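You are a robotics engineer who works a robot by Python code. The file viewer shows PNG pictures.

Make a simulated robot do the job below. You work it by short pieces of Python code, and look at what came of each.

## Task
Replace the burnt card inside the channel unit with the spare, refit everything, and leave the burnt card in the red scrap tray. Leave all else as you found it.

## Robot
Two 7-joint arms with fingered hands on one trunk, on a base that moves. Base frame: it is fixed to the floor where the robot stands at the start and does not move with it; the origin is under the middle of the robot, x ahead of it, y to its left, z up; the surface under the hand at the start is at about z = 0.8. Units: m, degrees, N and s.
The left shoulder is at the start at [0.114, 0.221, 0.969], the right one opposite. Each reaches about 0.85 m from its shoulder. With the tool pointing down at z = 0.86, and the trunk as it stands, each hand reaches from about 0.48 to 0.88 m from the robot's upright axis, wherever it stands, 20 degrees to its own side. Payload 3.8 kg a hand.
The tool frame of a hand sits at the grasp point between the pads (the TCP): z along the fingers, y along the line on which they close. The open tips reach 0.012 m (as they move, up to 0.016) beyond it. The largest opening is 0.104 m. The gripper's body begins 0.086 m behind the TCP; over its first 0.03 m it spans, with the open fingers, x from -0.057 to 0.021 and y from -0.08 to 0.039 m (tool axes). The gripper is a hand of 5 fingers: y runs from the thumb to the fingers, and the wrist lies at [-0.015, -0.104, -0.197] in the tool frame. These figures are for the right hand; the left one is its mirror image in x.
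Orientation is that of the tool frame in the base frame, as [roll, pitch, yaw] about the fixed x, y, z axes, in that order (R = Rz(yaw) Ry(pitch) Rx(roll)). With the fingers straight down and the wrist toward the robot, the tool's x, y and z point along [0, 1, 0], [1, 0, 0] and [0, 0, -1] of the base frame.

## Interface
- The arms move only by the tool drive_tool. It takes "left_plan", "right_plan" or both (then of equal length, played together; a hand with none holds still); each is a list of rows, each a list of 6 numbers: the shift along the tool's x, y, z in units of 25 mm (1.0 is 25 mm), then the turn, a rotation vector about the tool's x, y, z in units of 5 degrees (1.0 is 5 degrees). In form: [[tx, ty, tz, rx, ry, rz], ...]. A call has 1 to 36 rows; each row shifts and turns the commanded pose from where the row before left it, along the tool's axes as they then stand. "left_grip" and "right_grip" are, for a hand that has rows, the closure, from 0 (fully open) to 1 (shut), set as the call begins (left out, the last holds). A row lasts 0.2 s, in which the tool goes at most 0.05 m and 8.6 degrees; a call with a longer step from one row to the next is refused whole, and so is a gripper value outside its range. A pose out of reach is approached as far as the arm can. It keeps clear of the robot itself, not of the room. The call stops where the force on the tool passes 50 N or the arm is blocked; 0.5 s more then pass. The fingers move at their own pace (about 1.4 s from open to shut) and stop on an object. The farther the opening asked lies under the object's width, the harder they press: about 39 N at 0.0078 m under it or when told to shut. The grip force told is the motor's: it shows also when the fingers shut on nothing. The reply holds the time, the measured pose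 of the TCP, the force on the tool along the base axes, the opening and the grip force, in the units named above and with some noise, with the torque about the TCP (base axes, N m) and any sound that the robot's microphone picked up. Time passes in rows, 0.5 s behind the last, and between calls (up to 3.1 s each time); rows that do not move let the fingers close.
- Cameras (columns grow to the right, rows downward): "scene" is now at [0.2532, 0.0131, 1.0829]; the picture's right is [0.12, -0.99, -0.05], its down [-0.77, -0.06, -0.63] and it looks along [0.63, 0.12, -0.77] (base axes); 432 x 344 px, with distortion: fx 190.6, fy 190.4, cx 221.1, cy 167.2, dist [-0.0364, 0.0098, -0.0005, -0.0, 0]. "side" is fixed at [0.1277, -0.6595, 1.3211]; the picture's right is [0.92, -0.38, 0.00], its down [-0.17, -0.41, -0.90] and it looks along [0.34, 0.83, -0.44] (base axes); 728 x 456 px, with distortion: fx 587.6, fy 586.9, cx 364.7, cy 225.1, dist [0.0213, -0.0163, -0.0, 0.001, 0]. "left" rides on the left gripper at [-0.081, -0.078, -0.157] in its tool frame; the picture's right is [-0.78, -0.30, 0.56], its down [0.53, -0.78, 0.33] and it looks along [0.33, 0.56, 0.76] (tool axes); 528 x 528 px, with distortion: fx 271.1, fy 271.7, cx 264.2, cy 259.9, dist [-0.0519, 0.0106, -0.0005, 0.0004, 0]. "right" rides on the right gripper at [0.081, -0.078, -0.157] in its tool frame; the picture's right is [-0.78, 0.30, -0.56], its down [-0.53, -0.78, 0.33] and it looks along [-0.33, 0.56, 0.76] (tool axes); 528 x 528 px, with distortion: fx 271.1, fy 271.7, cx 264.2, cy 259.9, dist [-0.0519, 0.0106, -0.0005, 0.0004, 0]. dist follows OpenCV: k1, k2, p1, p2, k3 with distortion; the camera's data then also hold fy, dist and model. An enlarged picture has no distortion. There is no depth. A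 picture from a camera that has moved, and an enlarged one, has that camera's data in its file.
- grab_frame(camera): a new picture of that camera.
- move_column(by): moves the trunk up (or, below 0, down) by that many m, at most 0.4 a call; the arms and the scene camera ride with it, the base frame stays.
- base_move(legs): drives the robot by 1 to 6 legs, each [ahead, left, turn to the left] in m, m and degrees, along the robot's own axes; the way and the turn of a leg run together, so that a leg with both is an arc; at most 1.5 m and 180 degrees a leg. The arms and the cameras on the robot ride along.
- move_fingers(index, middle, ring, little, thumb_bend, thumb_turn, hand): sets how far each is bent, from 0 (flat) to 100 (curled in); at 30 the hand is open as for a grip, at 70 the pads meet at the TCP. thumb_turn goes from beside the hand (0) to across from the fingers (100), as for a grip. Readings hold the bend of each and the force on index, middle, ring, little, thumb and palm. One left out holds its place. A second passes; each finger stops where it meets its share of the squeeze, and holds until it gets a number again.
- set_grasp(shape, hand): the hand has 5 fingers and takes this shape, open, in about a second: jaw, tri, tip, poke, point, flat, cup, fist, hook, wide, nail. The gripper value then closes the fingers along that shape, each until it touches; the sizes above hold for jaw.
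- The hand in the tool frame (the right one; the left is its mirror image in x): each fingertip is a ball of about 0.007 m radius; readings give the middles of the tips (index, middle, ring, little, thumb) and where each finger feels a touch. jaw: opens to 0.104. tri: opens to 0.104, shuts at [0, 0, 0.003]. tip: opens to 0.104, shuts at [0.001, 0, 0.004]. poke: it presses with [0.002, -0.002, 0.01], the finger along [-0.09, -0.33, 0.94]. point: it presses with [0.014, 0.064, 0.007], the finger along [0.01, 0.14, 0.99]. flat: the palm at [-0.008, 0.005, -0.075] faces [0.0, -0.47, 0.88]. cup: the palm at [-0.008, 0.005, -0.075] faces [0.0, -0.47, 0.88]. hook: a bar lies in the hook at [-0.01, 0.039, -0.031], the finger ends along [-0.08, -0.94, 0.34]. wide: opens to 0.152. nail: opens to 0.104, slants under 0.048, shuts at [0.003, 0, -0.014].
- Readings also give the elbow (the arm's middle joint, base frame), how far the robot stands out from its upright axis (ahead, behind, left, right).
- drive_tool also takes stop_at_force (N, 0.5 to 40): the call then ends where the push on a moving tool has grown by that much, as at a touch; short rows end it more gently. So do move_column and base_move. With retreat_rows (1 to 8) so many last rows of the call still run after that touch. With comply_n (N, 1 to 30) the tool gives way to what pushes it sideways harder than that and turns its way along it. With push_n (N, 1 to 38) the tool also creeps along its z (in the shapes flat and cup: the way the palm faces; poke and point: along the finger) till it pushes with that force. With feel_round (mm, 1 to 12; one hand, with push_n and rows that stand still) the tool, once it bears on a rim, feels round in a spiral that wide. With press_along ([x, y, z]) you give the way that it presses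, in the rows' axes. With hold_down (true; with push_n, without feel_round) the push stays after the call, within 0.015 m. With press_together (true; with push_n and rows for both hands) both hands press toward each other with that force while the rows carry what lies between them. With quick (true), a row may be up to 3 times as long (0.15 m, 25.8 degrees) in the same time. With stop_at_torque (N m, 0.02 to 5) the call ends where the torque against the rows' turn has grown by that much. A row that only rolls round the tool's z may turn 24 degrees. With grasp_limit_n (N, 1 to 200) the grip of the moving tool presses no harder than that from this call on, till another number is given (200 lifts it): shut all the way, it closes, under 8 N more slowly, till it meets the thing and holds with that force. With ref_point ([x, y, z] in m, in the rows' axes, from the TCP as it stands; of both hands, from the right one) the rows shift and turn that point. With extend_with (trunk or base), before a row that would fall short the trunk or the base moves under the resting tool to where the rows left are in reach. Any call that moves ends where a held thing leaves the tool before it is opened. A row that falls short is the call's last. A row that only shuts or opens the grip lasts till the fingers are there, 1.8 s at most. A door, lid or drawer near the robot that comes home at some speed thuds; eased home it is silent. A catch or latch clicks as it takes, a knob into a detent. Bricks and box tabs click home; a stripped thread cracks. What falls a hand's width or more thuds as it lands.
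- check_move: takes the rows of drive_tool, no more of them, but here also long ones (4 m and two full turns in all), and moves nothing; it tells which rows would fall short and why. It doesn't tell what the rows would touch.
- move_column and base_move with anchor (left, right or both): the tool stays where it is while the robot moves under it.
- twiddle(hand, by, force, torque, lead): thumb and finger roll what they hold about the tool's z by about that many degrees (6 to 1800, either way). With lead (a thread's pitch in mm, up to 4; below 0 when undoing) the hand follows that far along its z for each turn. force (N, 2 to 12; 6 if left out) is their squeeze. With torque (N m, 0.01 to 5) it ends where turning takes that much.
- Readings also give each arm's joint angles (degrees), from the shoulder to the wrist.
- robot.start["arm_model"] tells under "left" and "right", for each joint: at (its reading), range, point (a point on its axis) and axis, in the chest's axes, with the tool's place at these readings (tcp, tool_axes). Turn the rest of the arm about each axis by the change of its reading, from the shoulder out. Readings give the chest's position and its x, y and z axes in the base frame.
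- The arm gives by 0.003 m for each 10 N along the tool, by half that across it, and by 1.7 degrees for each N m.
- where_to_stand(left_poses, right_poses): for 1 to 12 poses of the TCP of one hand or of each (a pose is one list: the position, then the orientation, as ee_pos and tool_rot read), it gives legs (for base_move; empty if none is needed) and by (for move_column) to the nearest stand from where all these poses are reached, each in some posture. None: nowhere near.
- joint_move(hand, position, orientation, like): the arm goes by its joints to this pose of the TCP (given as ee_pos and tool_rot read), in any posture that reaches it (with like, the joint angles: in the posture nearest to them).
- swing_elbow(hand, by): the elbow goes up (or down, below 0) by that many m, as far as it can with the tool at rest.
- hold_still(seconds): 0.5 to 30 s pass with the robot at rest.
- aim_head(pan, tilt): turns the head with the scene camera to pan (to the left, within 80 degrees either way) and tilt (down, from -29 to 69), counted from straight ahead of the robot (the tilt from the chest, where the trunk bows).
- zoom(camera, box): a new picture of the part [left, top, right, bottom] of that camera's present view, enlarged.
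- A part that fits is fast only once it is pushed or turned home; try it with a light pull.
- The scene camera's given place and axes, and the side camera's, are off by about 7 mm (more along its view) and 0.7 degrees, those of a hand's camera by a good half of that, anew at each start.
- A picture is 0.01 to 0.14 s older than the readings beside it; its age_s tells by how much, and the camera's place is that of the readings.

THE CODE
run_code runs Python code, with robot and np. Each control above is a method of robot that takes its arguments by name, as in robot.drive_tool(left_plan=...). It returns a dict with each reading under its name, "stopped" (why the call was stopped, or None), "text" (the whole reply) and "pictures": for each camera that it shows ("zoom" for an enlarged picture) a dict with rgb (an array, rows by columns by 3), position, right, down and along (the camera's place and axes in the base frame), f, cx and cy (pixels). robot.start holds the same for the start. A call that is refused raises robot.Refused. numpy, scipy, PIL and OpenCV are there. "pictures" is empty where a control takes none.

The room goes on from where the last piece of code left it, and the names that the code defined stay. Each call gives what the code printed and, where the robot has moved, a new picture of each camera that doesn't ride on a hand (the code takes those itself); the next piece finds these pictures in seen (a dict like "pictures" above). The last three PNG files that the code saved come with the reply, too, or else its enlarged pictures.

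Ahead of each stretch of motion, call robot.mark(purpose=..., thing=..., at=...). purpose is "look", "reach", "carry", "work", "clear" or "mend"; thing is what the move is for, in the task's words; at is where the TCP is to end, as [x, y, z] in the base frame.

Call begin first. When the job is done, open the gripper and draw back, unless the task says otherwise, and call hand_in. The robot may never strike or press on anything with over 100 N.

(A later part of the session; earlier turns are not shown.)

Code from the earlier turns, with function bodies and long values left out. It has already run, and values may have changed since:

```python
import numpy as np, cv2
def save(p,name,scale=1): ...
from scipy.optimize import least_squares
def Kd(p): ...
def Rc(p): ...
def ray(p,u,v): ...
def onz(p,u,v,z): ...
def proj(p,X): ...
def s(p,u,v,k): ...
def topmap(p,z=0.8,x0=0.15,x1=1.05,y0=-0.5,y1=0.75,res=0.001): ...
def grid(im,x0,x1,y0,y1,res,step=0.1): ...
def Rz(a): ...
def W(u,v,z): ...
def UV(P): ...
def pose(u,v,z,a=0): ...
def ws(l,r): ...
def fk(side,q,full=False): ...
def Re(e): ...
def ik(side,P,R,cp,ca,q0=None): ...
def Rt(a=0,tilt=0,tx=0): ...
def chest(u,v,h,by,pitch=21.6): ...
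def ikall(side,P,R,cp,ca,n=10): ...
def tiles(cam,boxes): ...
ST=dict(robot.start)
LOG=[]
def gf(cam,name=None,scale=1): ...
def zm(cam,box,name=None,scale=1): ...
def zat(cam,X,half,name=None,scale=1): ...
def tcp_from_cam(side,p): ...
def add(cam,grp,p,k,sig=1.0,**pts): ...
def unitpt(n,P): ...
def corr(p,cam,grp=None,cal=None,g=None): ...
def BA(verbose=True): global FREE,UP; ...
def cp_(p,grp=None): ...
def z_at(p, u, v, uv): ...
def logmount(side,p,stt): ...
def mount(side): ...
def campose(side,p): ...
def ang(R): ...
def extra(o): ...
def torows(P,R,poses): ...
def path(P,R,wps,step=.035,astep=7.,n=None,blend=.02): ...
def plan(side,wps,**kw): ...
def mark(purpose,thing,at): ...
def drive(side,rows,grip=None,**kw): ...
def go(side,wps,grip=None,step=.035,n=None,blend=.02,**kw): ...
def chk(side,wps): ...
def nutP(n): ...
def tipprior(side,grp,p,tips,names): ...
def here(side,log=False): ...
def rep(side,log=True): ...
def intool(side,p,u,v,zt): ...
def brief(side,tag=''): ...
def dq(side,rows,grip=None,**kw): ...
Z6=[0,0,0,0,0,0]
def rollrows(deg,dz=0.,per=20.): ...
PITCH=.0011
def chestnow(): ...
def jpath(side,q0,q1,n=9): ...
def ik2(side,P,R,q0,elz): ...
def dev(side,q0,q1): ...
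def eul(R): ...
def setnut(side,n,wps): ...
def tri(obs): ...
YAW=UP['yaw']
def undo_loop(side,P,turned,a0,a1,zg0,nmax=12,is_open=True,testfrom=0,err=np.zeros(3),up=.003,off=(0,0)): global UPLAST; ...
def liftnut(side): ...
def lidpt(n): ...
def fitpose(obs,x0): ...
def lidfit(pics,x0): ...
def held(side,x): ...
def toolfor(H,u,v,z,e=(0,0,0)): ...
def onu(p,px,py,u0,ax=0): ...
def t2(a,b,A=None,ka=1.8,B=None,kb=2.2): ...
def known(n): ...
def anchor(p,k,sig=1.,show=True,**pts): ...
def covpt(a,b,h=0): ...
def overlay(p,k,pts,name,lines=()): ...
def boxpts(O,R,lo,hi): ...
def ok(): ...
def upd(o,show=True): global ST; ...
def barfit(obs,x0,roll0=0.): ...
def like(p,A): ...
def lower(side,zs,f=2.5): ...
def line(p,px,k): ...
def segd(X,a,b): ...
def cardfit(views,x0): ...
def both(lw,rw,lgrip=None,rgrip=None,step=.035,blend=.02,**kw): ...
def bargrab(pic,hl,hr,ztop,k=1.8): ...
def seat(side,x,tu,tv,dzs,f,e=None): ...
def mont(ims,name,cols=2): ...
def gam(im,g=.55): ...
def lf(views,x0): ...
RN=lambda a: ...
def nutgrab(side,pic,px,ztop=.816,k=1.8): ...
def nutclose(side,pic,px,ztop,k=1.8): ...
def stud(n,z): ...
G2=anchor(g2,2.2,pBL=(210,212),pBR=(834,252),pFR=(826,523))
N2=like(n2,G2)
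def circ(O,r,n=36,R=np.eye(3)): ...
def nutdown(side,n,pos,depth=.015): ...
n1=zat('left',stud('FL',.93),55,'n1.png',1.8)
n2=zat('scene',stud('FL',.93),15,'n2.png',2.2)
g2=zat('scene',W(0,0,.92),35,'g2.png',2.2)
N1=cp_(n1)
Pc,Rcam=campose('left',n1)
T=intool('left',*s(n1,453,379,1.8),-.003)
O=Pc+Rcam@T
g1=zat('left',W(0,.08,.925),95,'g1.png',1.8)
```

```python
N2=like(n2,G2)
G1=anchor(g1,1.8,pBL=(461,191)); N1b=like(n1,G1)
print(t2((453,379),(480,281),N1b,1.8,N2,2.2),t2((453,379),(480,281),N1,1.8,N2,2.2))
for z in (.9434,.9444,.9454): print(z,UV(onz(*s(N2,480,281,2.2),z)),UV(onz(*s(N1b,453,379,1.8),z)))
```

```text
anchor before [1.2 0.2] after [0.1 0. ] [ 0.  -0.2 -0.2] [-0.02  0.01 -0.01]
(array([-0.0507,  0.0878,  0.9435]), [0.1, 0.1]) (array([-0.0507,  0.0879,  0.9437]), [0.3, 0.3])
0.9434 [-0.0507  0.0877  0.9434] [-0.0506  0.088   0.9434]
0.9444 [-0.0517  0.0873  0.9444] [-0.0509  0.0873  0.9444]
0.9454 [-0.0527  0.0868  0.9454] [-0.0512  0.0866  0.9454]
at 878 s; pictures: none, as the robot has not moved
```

```python
P,R=here('left'); d=W(-.0007,.0008,0)-W(0,0,0)
rows=torows(P,R,[(P+d*.5,R),(P+d,R)])+[Z6]*3
o=dq('left',rows,push_n=3); P1,R1,F,T=brief('left'); print(round((P[2]-P1[2])*1e3,1))
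n1=zat('left',stud('FL',.93),55,'n1.png',1.8)
n2=zat('scene',stud('FL',.93),15,'n2.png',2.2)
```

```text
t=879.5 [-0.0492  0.0895  0.9415] [-0.36 -0.8  25.07] F [-0.8 -1.3  1.7] Tz 0.00 gap 0.0212 7.6 8.9 [  68   50  -58  120   38 -101   79] 
0.5
at 880 s; pictures: scene, side, n1.png, n2.png
```

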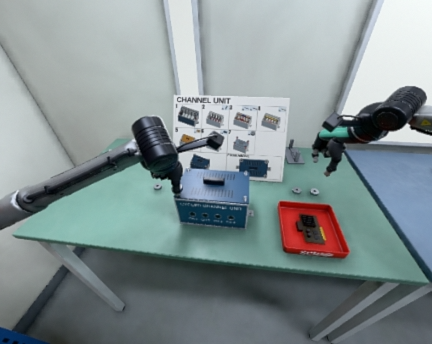

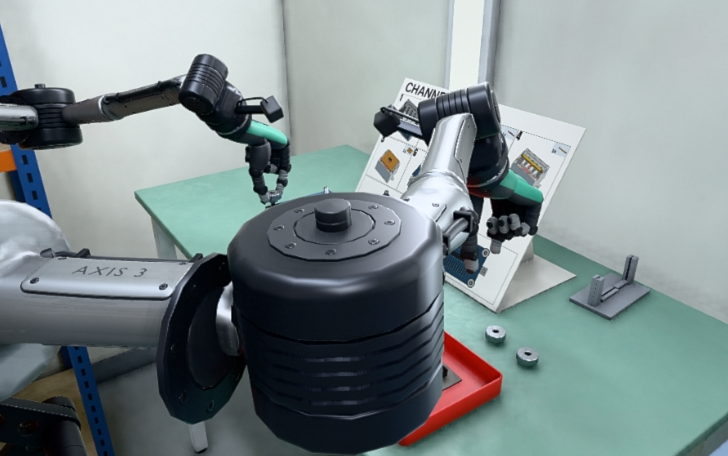

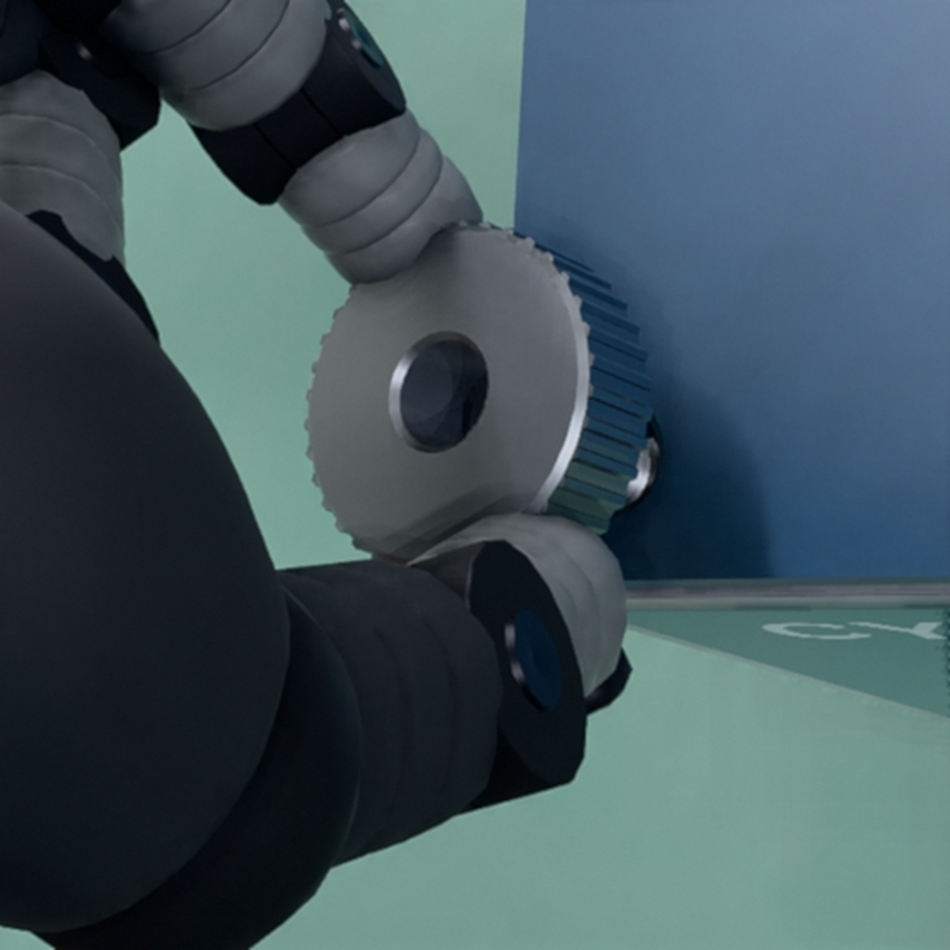

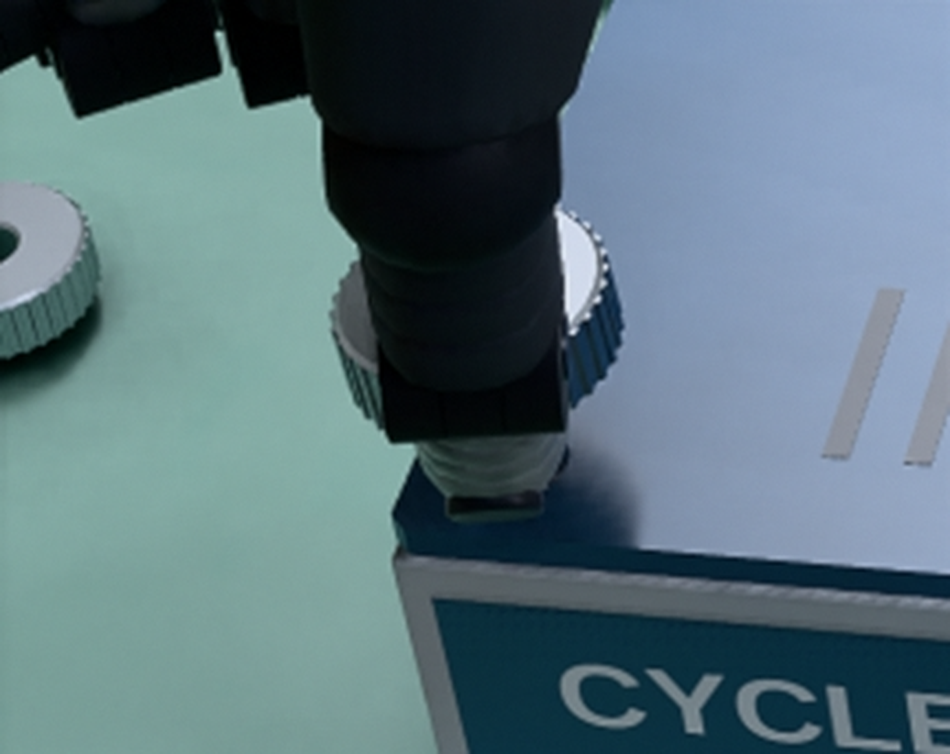

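```python
def nutfit(sets,x0,free=False):
    "sets: (pic,k,radius,depth,[px]); returns top centre (u,v,z), tilts"
    def f(x):
        Rn=Rz(YAW)@Re([x[3],x[4],0]); O=W(*x[:3]); ax=Rn[:,2]; out=[]
        for p,k,r,dep,pts in sets:
            C=O-ax*dep
            for px in pts:
                o,d=ray(*s(p,*px,k)); X=o+d*((C-o)@ax)/(d@ax); out.append((np.linalg.norm(X-C)-r)*1e3)
        return np.array(out)
    r=least_squares(f,x0,x_scale=[.001]*3+[1,1],loss='soft_l1',f_scale=.2); x=r.x
    bot=x[:3]-Re([x[3],x[4],0])[:,2]*.015
    print('top',np.round(x[:3],4),'tilt',np.round(x[3:],1),'bottom',np.round(bot,4),'rms %.2f'%r.fun.std()); return x,bot
N1=cp_(n1);N2=like(n2,G2)
S1=[(N1,1.8,.0143,0.0004,[(304,427),(307,398),(313,368),(307,454),(314,481),(325,506),(338,528),(467,223),(488,224),(511,230),(531,242),(548,257),(564,277),(577,301),(586,328),(591,358)]),
    (N1,1.8,.0047,0,[(389,400),(397,367),(420,340),(448,331),(476,343),(489,380),(480,418),(455,445),(428,451),(401,435)]),
    (N1,1.8,.0143,.009,[(594,268),(612,285),(627,303),(639,327),(648,352),(653,381),(652,412),(605,531)])]
S2=[(N2,2.2,.0143,0.0004,[(332,305),(338,283),(350,266),(333,325),(565,211),(585,222),(601,240),(609,262),(608,285),(598,310),(583,327)]),(N2,2.2,.0143,.009,[(625,310),(620,345),(605,378),(582,400),(356,398),(378,424)])]
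nutfit(S1,[-.051,.088,.9435,0,0]); xn,bot=nutfit(S1+S2,[-.051,.088,.9435,0,0])
Rn=Rz(YAW)@Re([xn[3],xn[4],0]);O=W(*xn[:3])
overlay(N1,1.8,circ(O,.0143,36,Rn)+circ(O-Rn[:,2]*.009,.0143,36,Rn)+circ(O,.0047,16,Rn),'n1o.png')
overlay(N2,2.2,circ(O,.0143,36,Rn)+circ(O-Rn[:,2]*.009,.0143,36,Rn),'n2o.png')
n3=zat('side',stud('FL',.935),20,'n3.png',1.5)
```

```text
top [-0.052   0.0876  0.9456] tilt [-3.8 -1.6] bottom [-0.0516  0.0866  0.9307] rms 0.17
top [-0.0516  0.0886  0.9438] tilt [-2.  -1.7] bottom [-0.0511  0.088   0.9288] rms 0.26
at 880 s; pictures: n1o.png, n2o.png, n3.png
```

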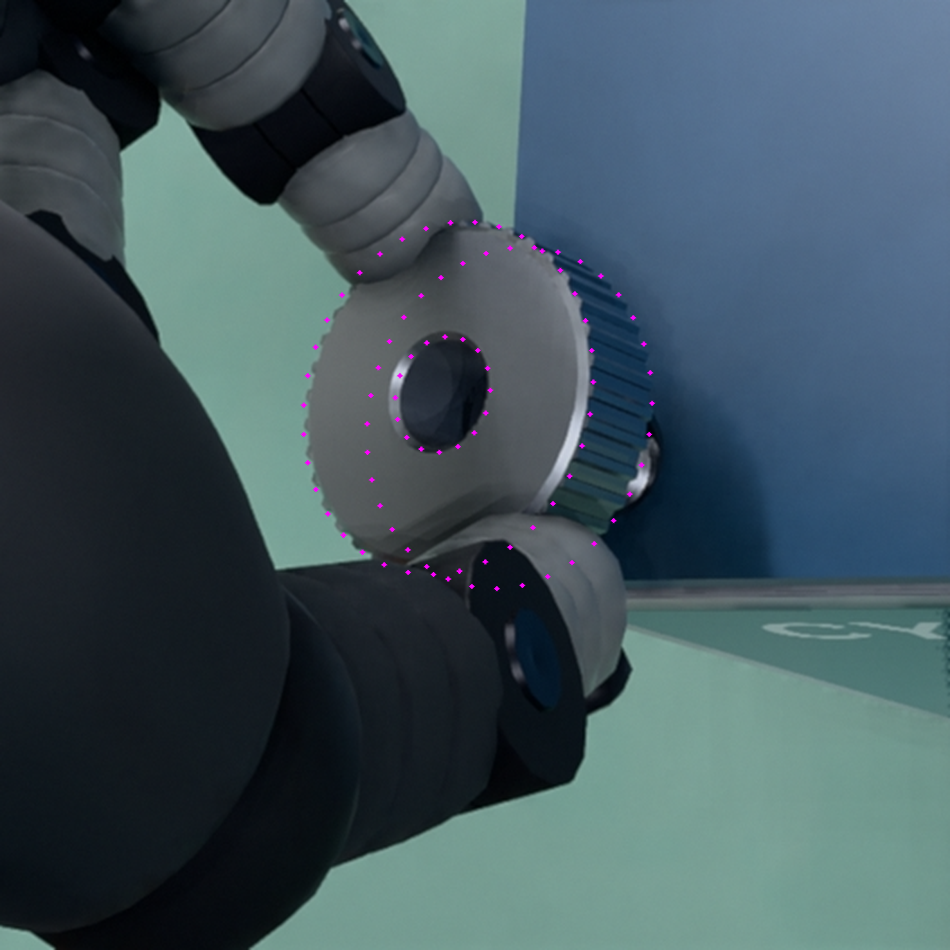

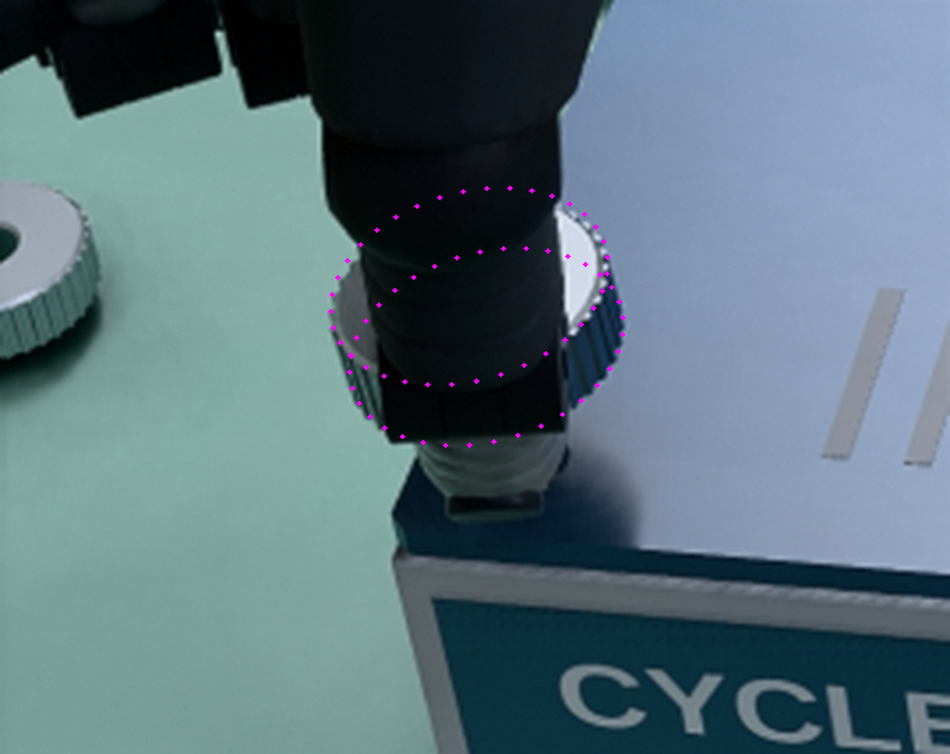

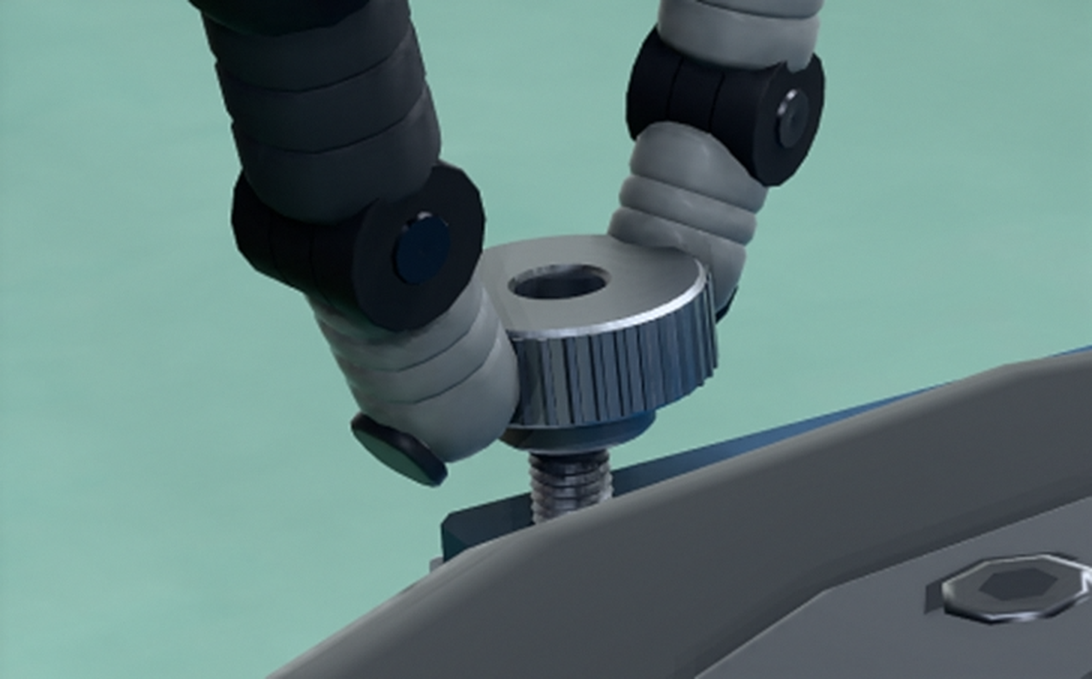

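```python
P,R=here('left')
rows=[[0,0,0,0,0,8/5]]*8
o=dq('left',rows,push_n=3,ref_point=[0,-.0024,0.]); P1,R1,F,T=brief('left'); print(round((P[2]-P1[2])*1e3,1))
n1=zat('left',stud('FL',.93),55,'n1.png',1.8)
n2=zat('scene',stud('FL',.93),15,'n2.png',2.2)
n3=zat('side',stud('FL',.935),20,'n3.png',1.5)
```

```text
t=881.8 [-0.0492  0.088   0.9353] [  0.84  -0.63 -39.01] F [-2.   1.2  2.7] Tz 0.07 gap 0.0209 6.9 9.0 [ 63  63 -52 114  74 -64   6] 
6.2
at 882 s; pictures: scene, side, n1.png, n2.png, n3.png
```

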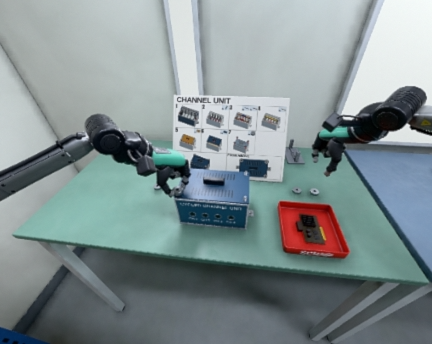

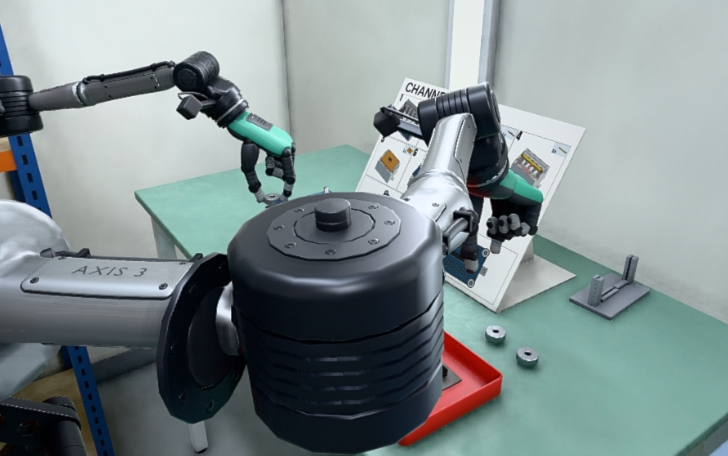

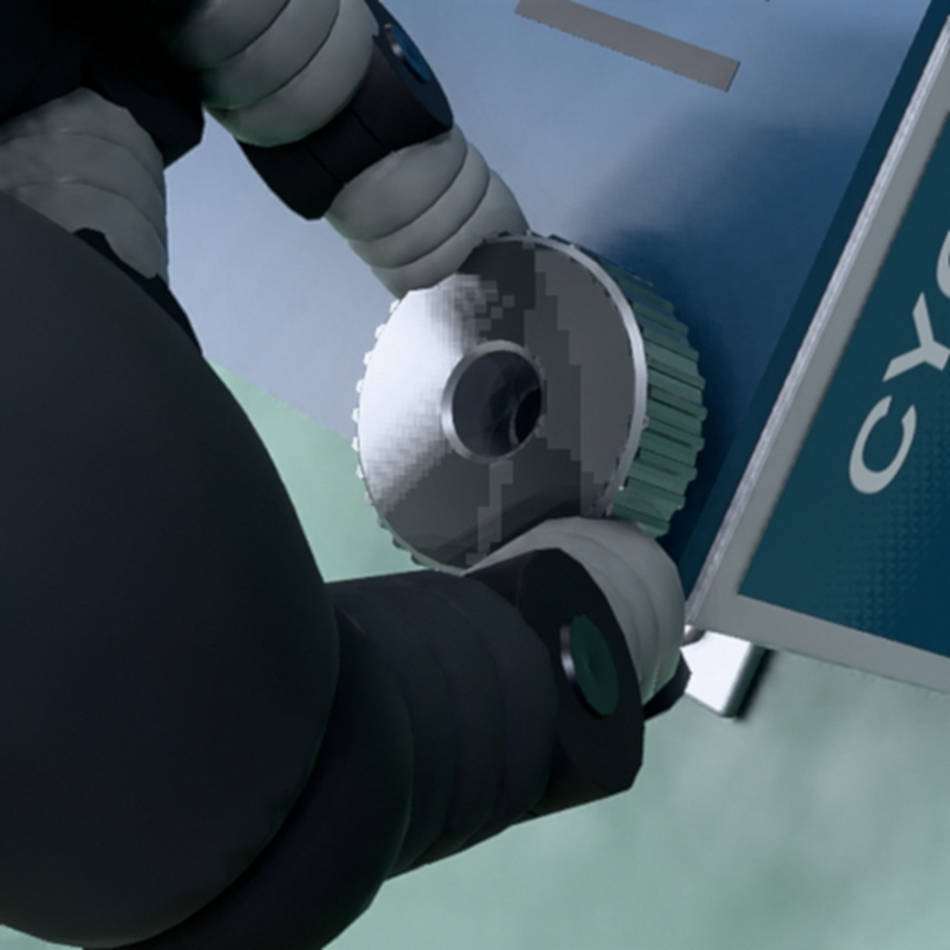

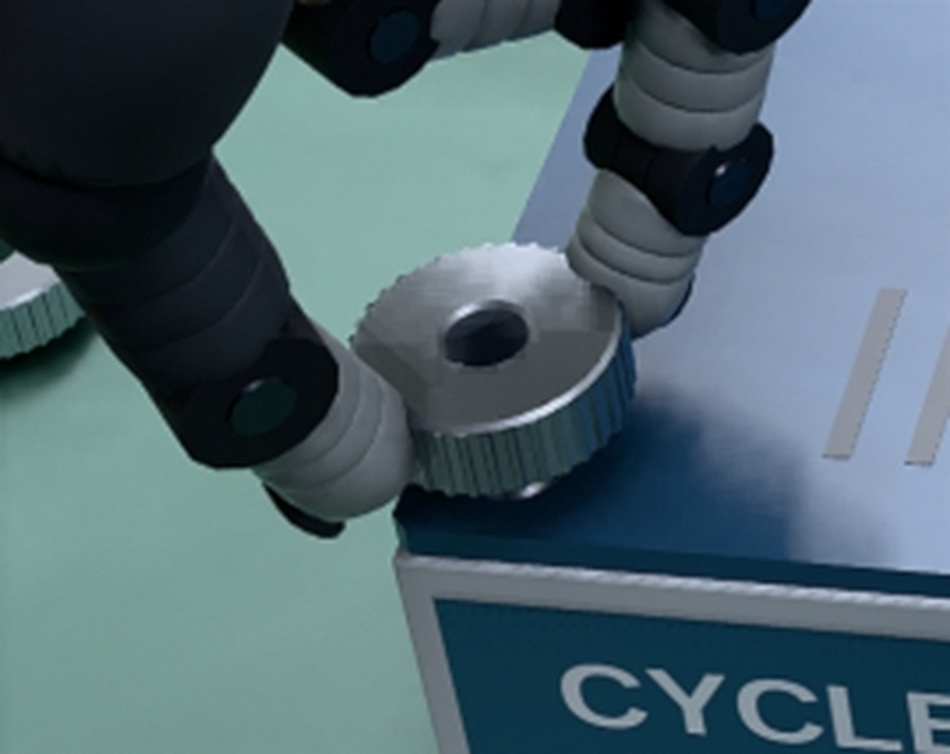

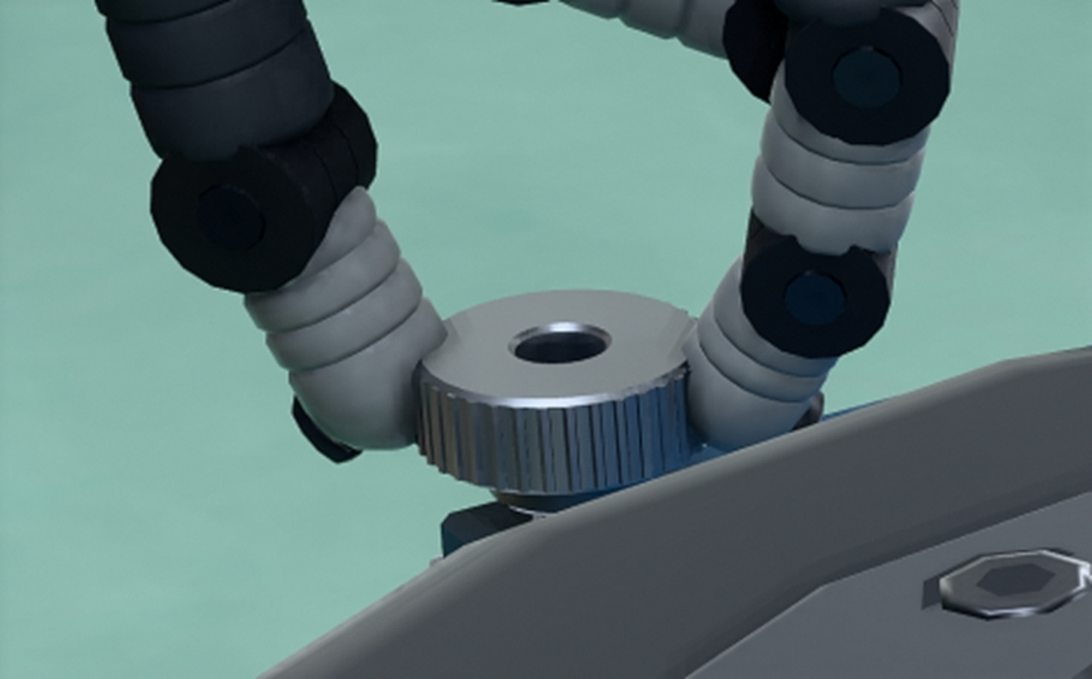

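```python
import inspect
print(PITCH,Z6)
brief('left','now');brief('right','now')
```

```text
0.0011 [0, 0, 0, 0, 0, 0]
now t=881.8 [-0.0492  0.088   0.9353] [  0.84  -0.63 -39.01] F [-2.   1.2  2.7] Tz 0.07 gap 0.0209 6.9 9.0 [ 63  63 -52 114  74 -64   6] 
now t=881.8 [ 0.0496 -0.2894  0.9678] [ 0.    0.04 14.66] F [-0.3  0.3  0.3] Tz -0.02 gap 0.0423 0.0 0.1 [ 103   52  -93   95 -107   58 -146]
at 882 s; pictures: none, as the robot has not moved
```

```python
pa=zat('side',stud('FL',.93),30,'a.png',1.5)
pb=zat('scene',stud('FL',.93),30,'b.png',2.2)
pc=zat('left',stud('FL',.93),50,'c.png',1.8)
print(ST['text'] if 'text' in ST else '')
```

```text
clock: 881.8
left_ee_pos: [0.3268, 0.2204, 0.9359]
left_tool_rot: [179.3, -0.8, 63.0]
left_contact_force: [-2.2, 0.8, 2.7]
left_ft_torque: [0.01, -0.01, 0.07]
left_finger_gap: 0.0209
left_finger_force: 8.8
left_shape: tip
left_bend: [63.0, 100.0, 100.0, 100.0, 61.0, 100.0]
left_finger forces: [6.9, 0.1, 0.1, 0.1, 9.0, 0.0]
left_fingertips: [[-0.0014, 0.0156, 0.0034], [0.0088, -0.0018, -0.0587], [0.0249, -0.004, -0.0655], [0.0368, -0.0061, -0.07], [-0.0012, -0.02, 0.0029]]
left_touch: [[-0.0006, 0.0108, 0.0048], -, -, -, [0.0, -0.0153, 0.0027]]
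left_joint angles: [63.3, 62.6, -52.1, 113.9, 73.7, -64.2, 6.1]
left_elbow: [-0.0492, 0.4285, 1.0719]
right_ee_pos: [0.5027, -0.1277, 0.9684]
right_tool_rot: [-179.9, 0.0, 116.7]
right_contact_force: [-0.4, 0.2, 0.3]
right_ft_torque: [0.01, 0.01, -0.02]
right_finger_gap: 0.0423
right_finger_force: 0.1
right_shape: tip
right_bend: [53.0, 93.0, 95.0, 96.0, 54.0, 100.0]
right_finger forces: [0.0, 0.0, 0.0, 0.1, 0.1, 0.0]
right_fingertips: [[0.001, 0.027, 0.0036], [-0.0094, -0.0038, -0.0473], [-0.0252, -0.0067, -0.0554], [-0.0358, -0.0078, -0.0614], [-0.0001, -0.0289, 0.0028]]
right_joint angles: [102.8, 52.1, -92.9, 95.0, -106.7, 58.4, -146.2]
right_elbow: [0.2029, -0.4402, 1.1613]
left joints allow a turn about the tool's z of: [170.0, -160.0]
trunk travel left (down, up): [-0.224, 0.233]
robot x, y, heading: [-0.1341, -0.0732, 11.9]
stands out: [0.661, 0.37, 0.546, 0.502]
chest position: [-0.1248, -0.0679, 1.1512]
chest axes: [[0.9674, 0.2095, -0.1422], [-0.2117, 0.9773, 0.0], [0.1389, 0.0301, 0.9898]]
head pan, tilt: [7.6, 29.1]
at 882 s; pictures: a.png, b.png, c.png
```

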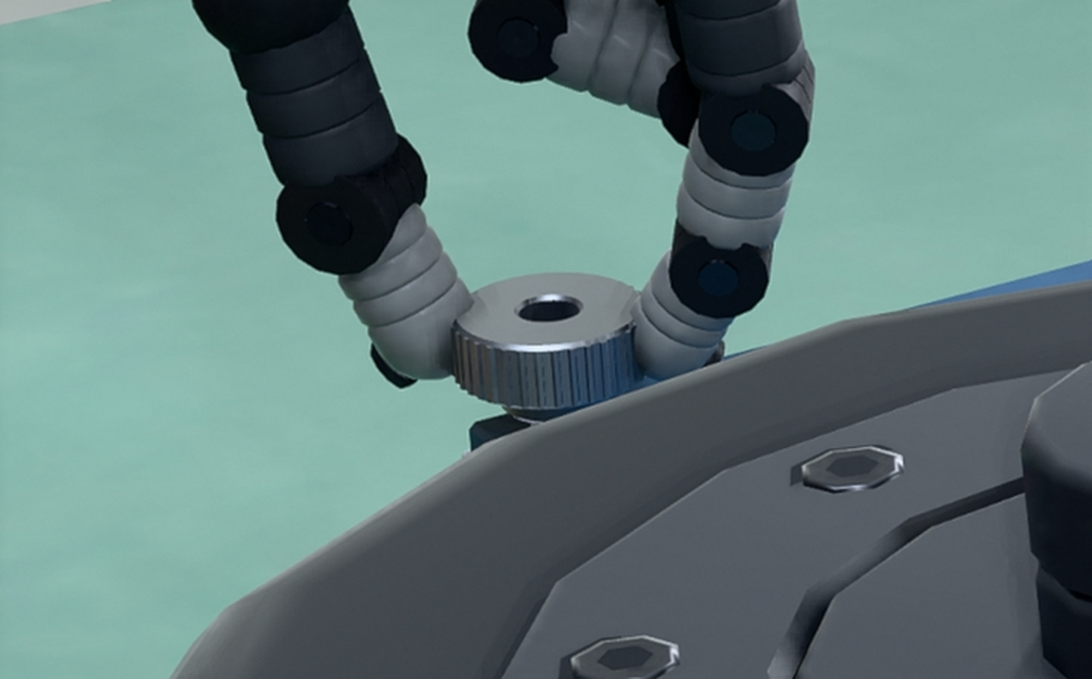

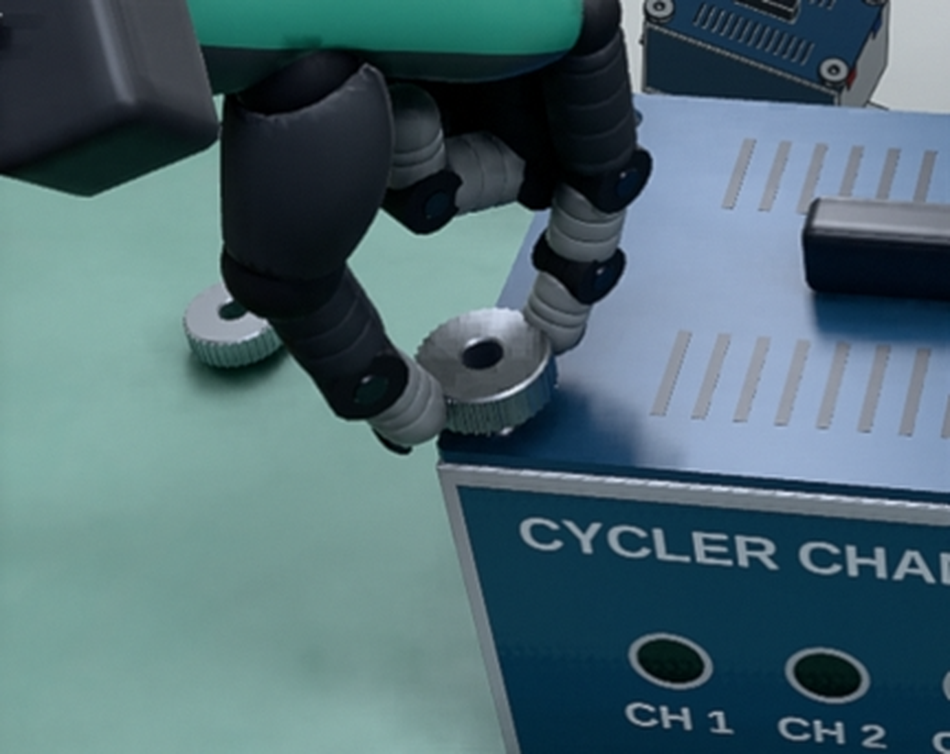

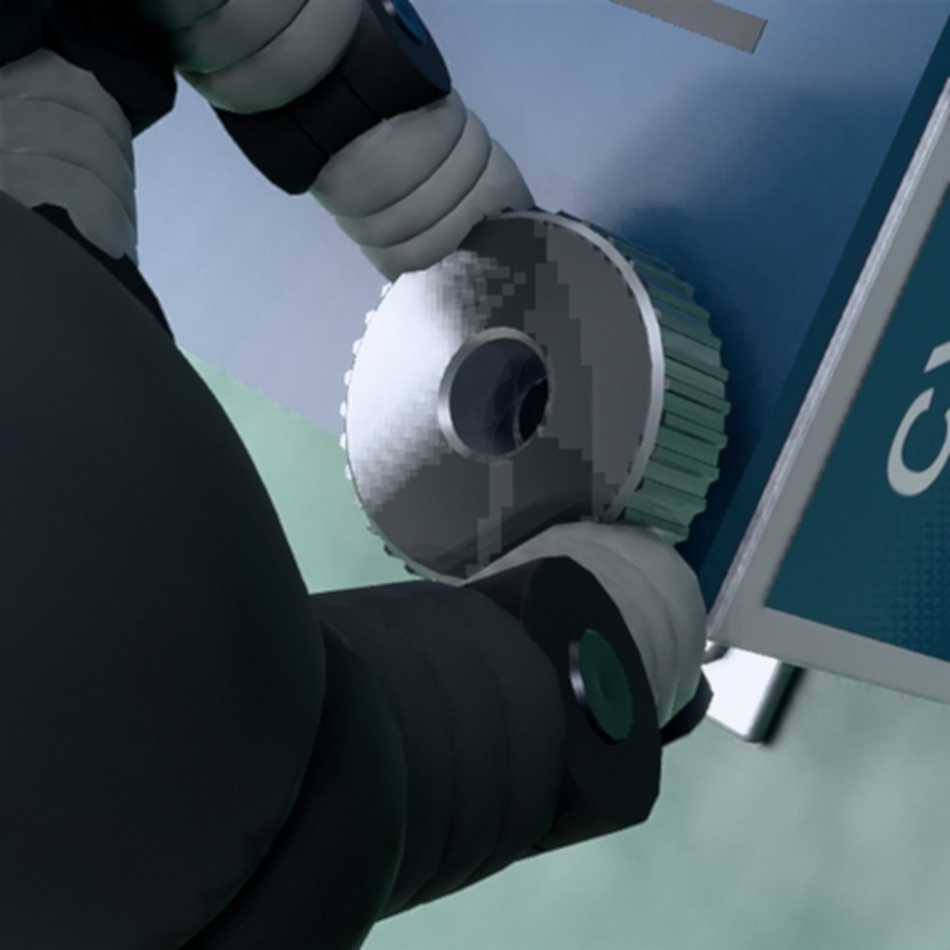

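```python
mark('work','thumb nut front left: screw on',stud('FL',.9295))
P0,R0=here('left')
dq('left',[[0,0,0,0,0,x] for x in (2.4,3.4,3.4)],push_n=3,ref_point=[0,-.0024,0])
P,R,F,T=brief('left','stroke1')
pa=zat('side',stud('FL',.93),30,'a.png',1.5)
pb=zat('scene',stud('FL',.93),30,'b.png',2.2)
pc=zat('left',stud('FL',.93),50,'c.png',1.8)
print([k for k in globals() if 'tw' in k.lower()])
```

```text
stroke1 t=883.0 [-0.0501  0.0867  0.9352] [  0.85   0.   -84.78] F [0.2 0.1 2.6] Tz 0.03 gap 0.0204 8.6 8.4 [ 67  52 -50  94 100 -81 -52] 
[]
at 883 s; pictures: scene, side, a.png, b.png, c.png
```

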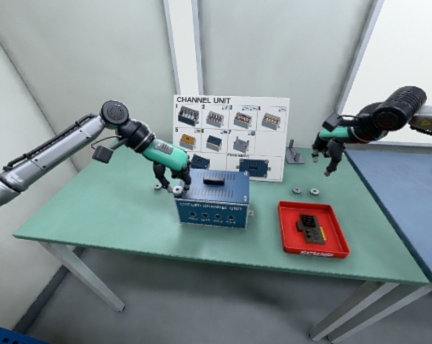

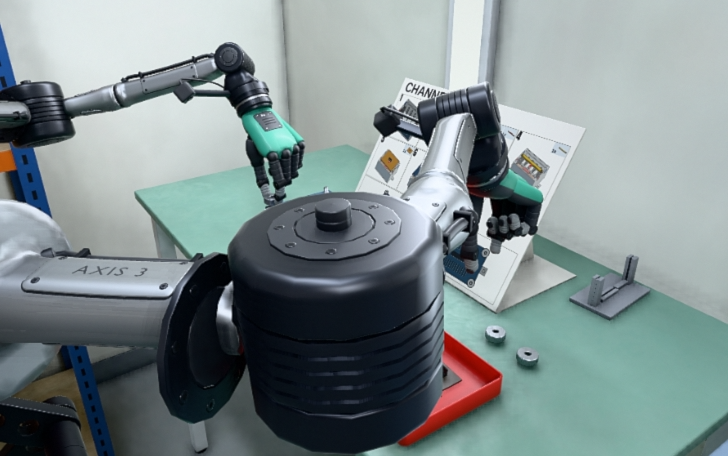

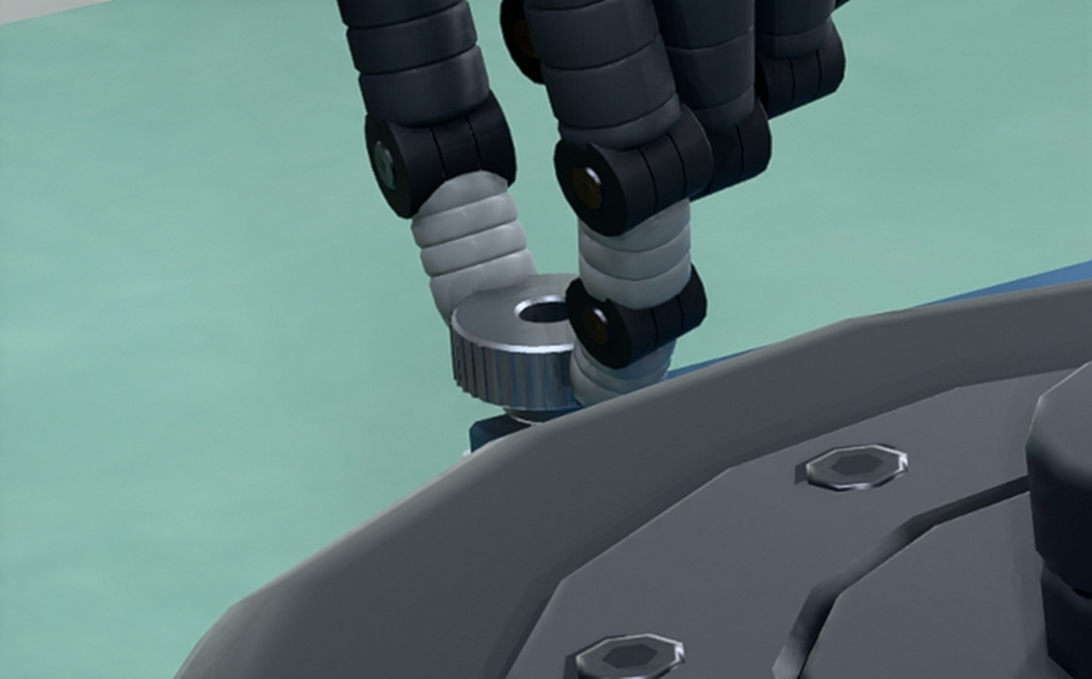

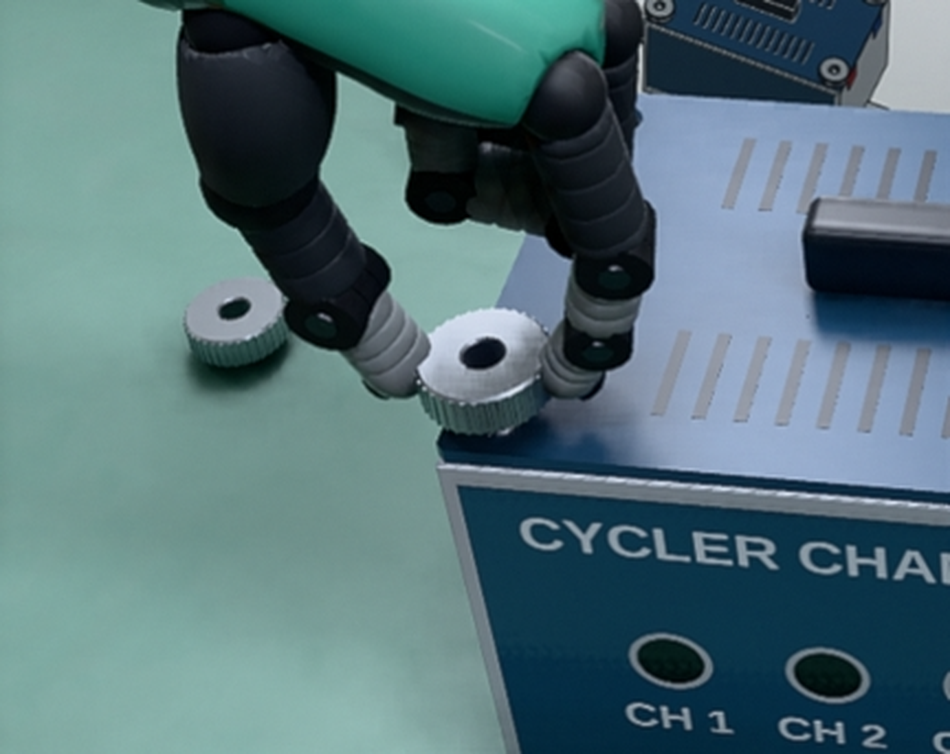

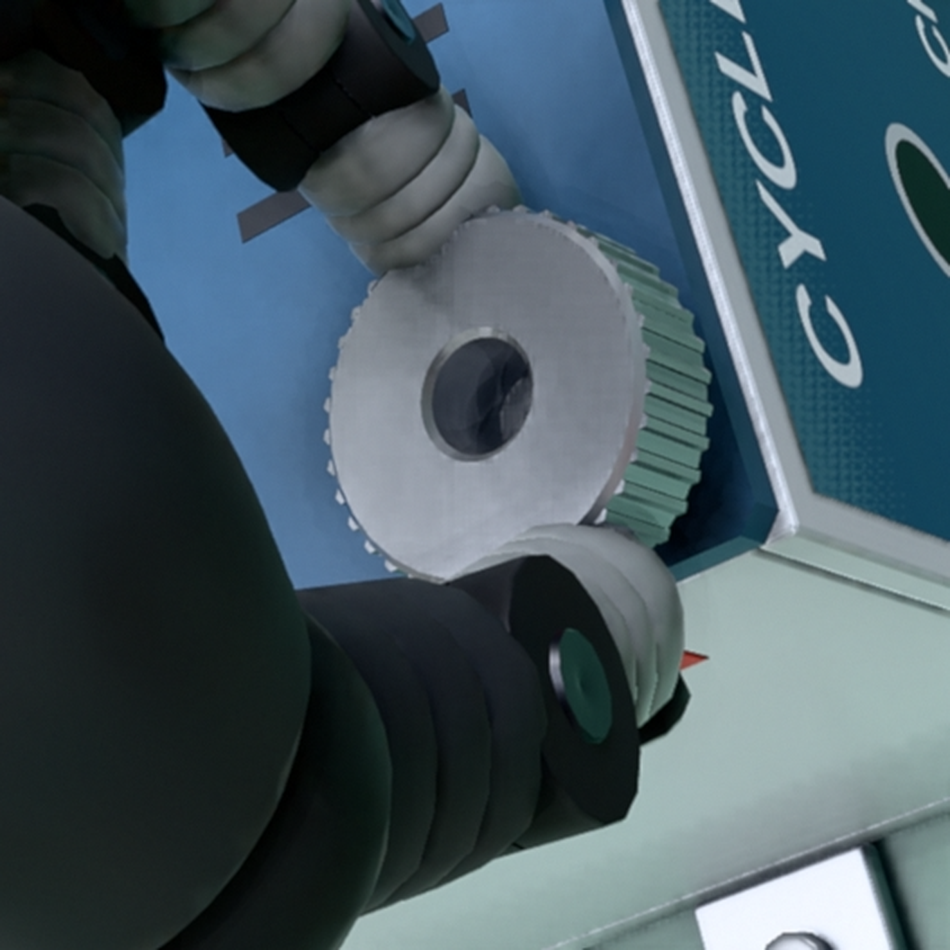

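```python
TURN={'FL':46}   # degrees since thread start
def ztcp(n,top0=.9375): return max(top0-TURN[n]/360*PITCH-.003,.9297)
def axis_err(side,n,off):
    P,R=here(side,True); A=P+R@np.array([off[0],off[1],0]); return stud(n,0)[:2]-A[:2],P,R
def stroke(side,n,a0,a1,off=(0,-.0018),tq=None,push=None,gain=.6,top0=.9375,lim=9,per=20.):
    "open, turn back to a0, close, turn clockwise to a1"
    e,P,R=axis_err(side,n,off); a=ang(R)[2]
    dz=ztcp(n,top0)-P[2]
    rows=rollrows(a0-a,np.clip(dz,-.003,.003)*.7); rows[0][0],rows[0][1]=(R.T@np.r_[np.clip(e*gain,-.002,.002),0])[:2]/.025
    dq(side,[Z6]+rows,grip=0.6,ref_point=[off[0],off[1],0])
    if ST['stopped']: brief(side,'open'); return False
    e,P,R=axis_err(side,n,off); a=ang(R)[2]; z=P[2]
    kw={}
    if tq: kw['stop_at_torque']=tq
    if push: kw['push_n']=push
    drop=-(a0-a1)/360*PITCH if z>.9302 else 0
    dq(side,[Z6]+rollrows(a1-a0,drop,per),grip=1.0,grasp_limit_n=lim,ref_point=[off[0],off[1],0],**kw)
    P,R=here(side); TURN[n]+=a-ang(R)[2]
    brief(side,'%s %d e=%s z=%.4f'%(n,TURN[n],np.round(Rz(YAW).T[:2,:2]@e*1e3,1),z))
    return not ST['stopped'] and ST[side+'_finger_gap']>.016
SP=[]
def sidepic():
    p=zat('side',stud('FL',.93),30); SP.append(p['rgb']); return p
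sidepic()
for i in range(3):
    okk=stroke('left','FL',25,-85); sidepic()
    if not okk: break
from PIL import Image
def strip(L,box,name,sc=2):
    im=np.hstack([x[box[1]:box[3],box[0]:box[2]] for x in L]); Image.fromarray(im).resize((int(im.shape[1]*sc),int(im.shape[0]*sc)),Image.LANCZOS).save(name)
strip(SP,(290,160,440,310),'strip.png',2)
```

```text
FL 156 e=[ 0.5 -0. ] z=0.9337 t=889.1 [-0.0514  0.0863  0.9332] [  1.     0.16 -85.23] F [ 1.5 -0.4 -0.4] Tz 0.05 gap 0.021 4.3 3.8 [ 67  52 -50  94 100 -81 -52] 
FL 266 e=[0.8 0.2] z=0.9344 t=895.1 [-0.0513  0.0872  0.933 ] [  1.03  -0.14 -84.91] F [-0.3  0.2 -0.1] Tz 0.03 gap 0.0223 8.8 8.5 [ 67  53 -52  94 101 -80 -52] 
FL 376 e=[-0.4 -0.1] z=0.9345 t=901.4 [-0.051   0.0859  0.9335] [  0.94   0.11 -84.89] F [ 1.4 -0.1  0.8] Tz 0.00 gap 0.0214 8.0 8.3 [ 69  53 -54  94 102 -79 -52]
at 901 s; pictures: scene, side, strip.png
```

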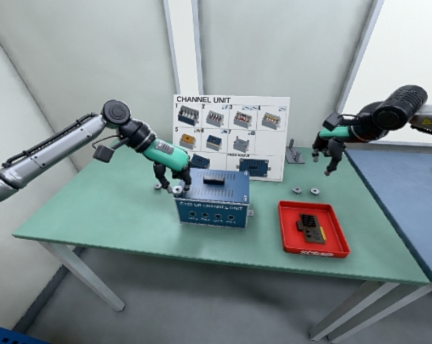

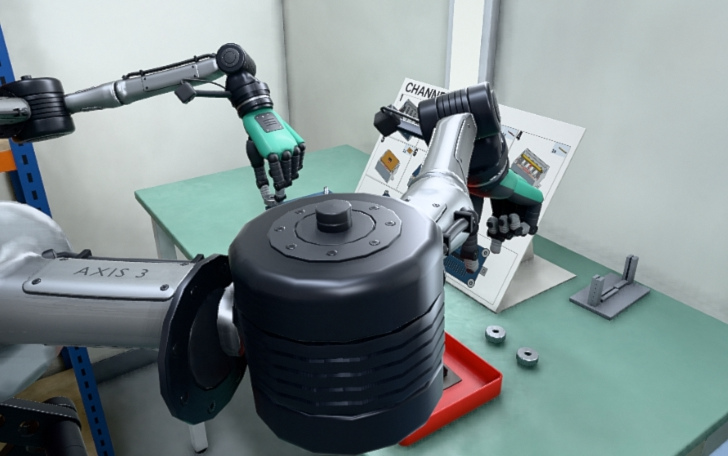

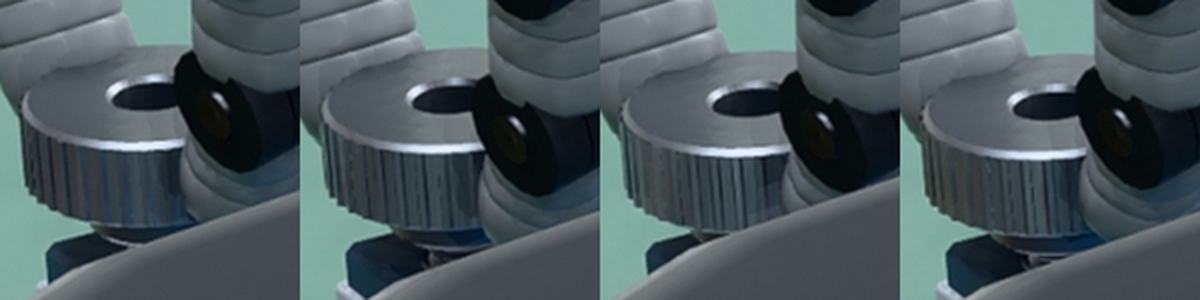

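```python
for i in range(9):
    okk=stroke('left','FL',25,-85); sidepic()
    if not okk or abs(ST['left_ft_torque'][2])>.13: break
strip(SP[3::2]+SP[-1:],(290,160,440,330),'strip.png',1.6)
```

```text
FL 486 e=[-0.3 -0.5] z=0.9337 t=907.2 [-0.0513  0.087   0.933 ] [  0.82  -0.08 -85.15] F [-1.2  0.5  0.4] Tz 0.06 gap 0.0228 7.4 7.7 [ 69  54 -54  93 102 -79 -52] 
FL 597 e=[-0.2 -0.8] z=0.9325 t=914.4 [-0.0503  0.0856  0.9328] [  0.88  -0.1  -84.89] F [-0.  -1.5  2.1] Tz 0.02 gap 0.0223 5.1 3.6 [ 70  54 -56  94 103 -78 -52] 
FL 707 e=[ 0.1 -0.4] z=0.9318 t=920.4 [-0.0499  0.0865  0.9312] [  1.24   0.08 -85.07] F [ 1.8 -3.4 -0.3] Tz 0.03 gap 0.0188 10.1 7.0 [ 70  54 -55  94 103 -78 -53] 
FL 818 e=[ 1.2 -0.9] z=0.9320 t=926.5 [-0.0509  0.0872  0.9311] [  1.02  -0.11 -85.  ] F [ 0.9 -1.2  1.2] Tz 0.01 gap 0.0206 5.4 3.9 [ 72  55 -58  94 104 -77 -53] 
FL 928 e=[ 0.3 -0.9] z=0.9324 t=932.7 [-0.0504  0.0868  0.931 ] [  0.99   0.12 -85.03] F [ 1.6 -0.1  1.4] Tz 0.02 gap 0.019 9.0 8.3 [ 72  55 -59  94 104 -76 -53] 
FL 1038 e=[1.3 0. ] z=0.9324 t=938.7 [-0.0517  0.0873  0.9319] [  0.83  -0.26 -85.06] F [1.5 1.3 1.2] Tz 0.05 gap 0.0221 7.1 8.1 [ 73  55 -59  94 105 -76 -53] 
FL 1148 e=[1.2 1. ] z=0.9312 t=945.1 [-0.0511  0.0864  0.9304] [  0.67  -0.17 -84.66] F [1.8 2.4 0.7] Tz 0.03 gap 0.0211 6.6 8.9 [ 74  56 -61  94 106 -75 -53] 
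FL 1258 e=[ 0.6 -0.2] z=0.9322 t=951.1 [-0.0518  0.0868  0.9316] [  0.84   0.02 -85.1 ] F [2.5 0.6 1. ] Tz 0.01 gap 0.019 9.0 8.4 [ 74  56 -62  94 106 -75 -53] 
FL 1369 e=[0.2 1. ] z=0.9304 t=957.8 [-0.0516  0.0866  0.9301] [  0.98   0.01 -85.06] F [1.1 1.8 0.5] Tz 0.01 gap 0.0227 7.2 8.9 [ 75  56 -62  94 106 -75 -53]
at 958 s; pictures: scene, side, strip.png
```

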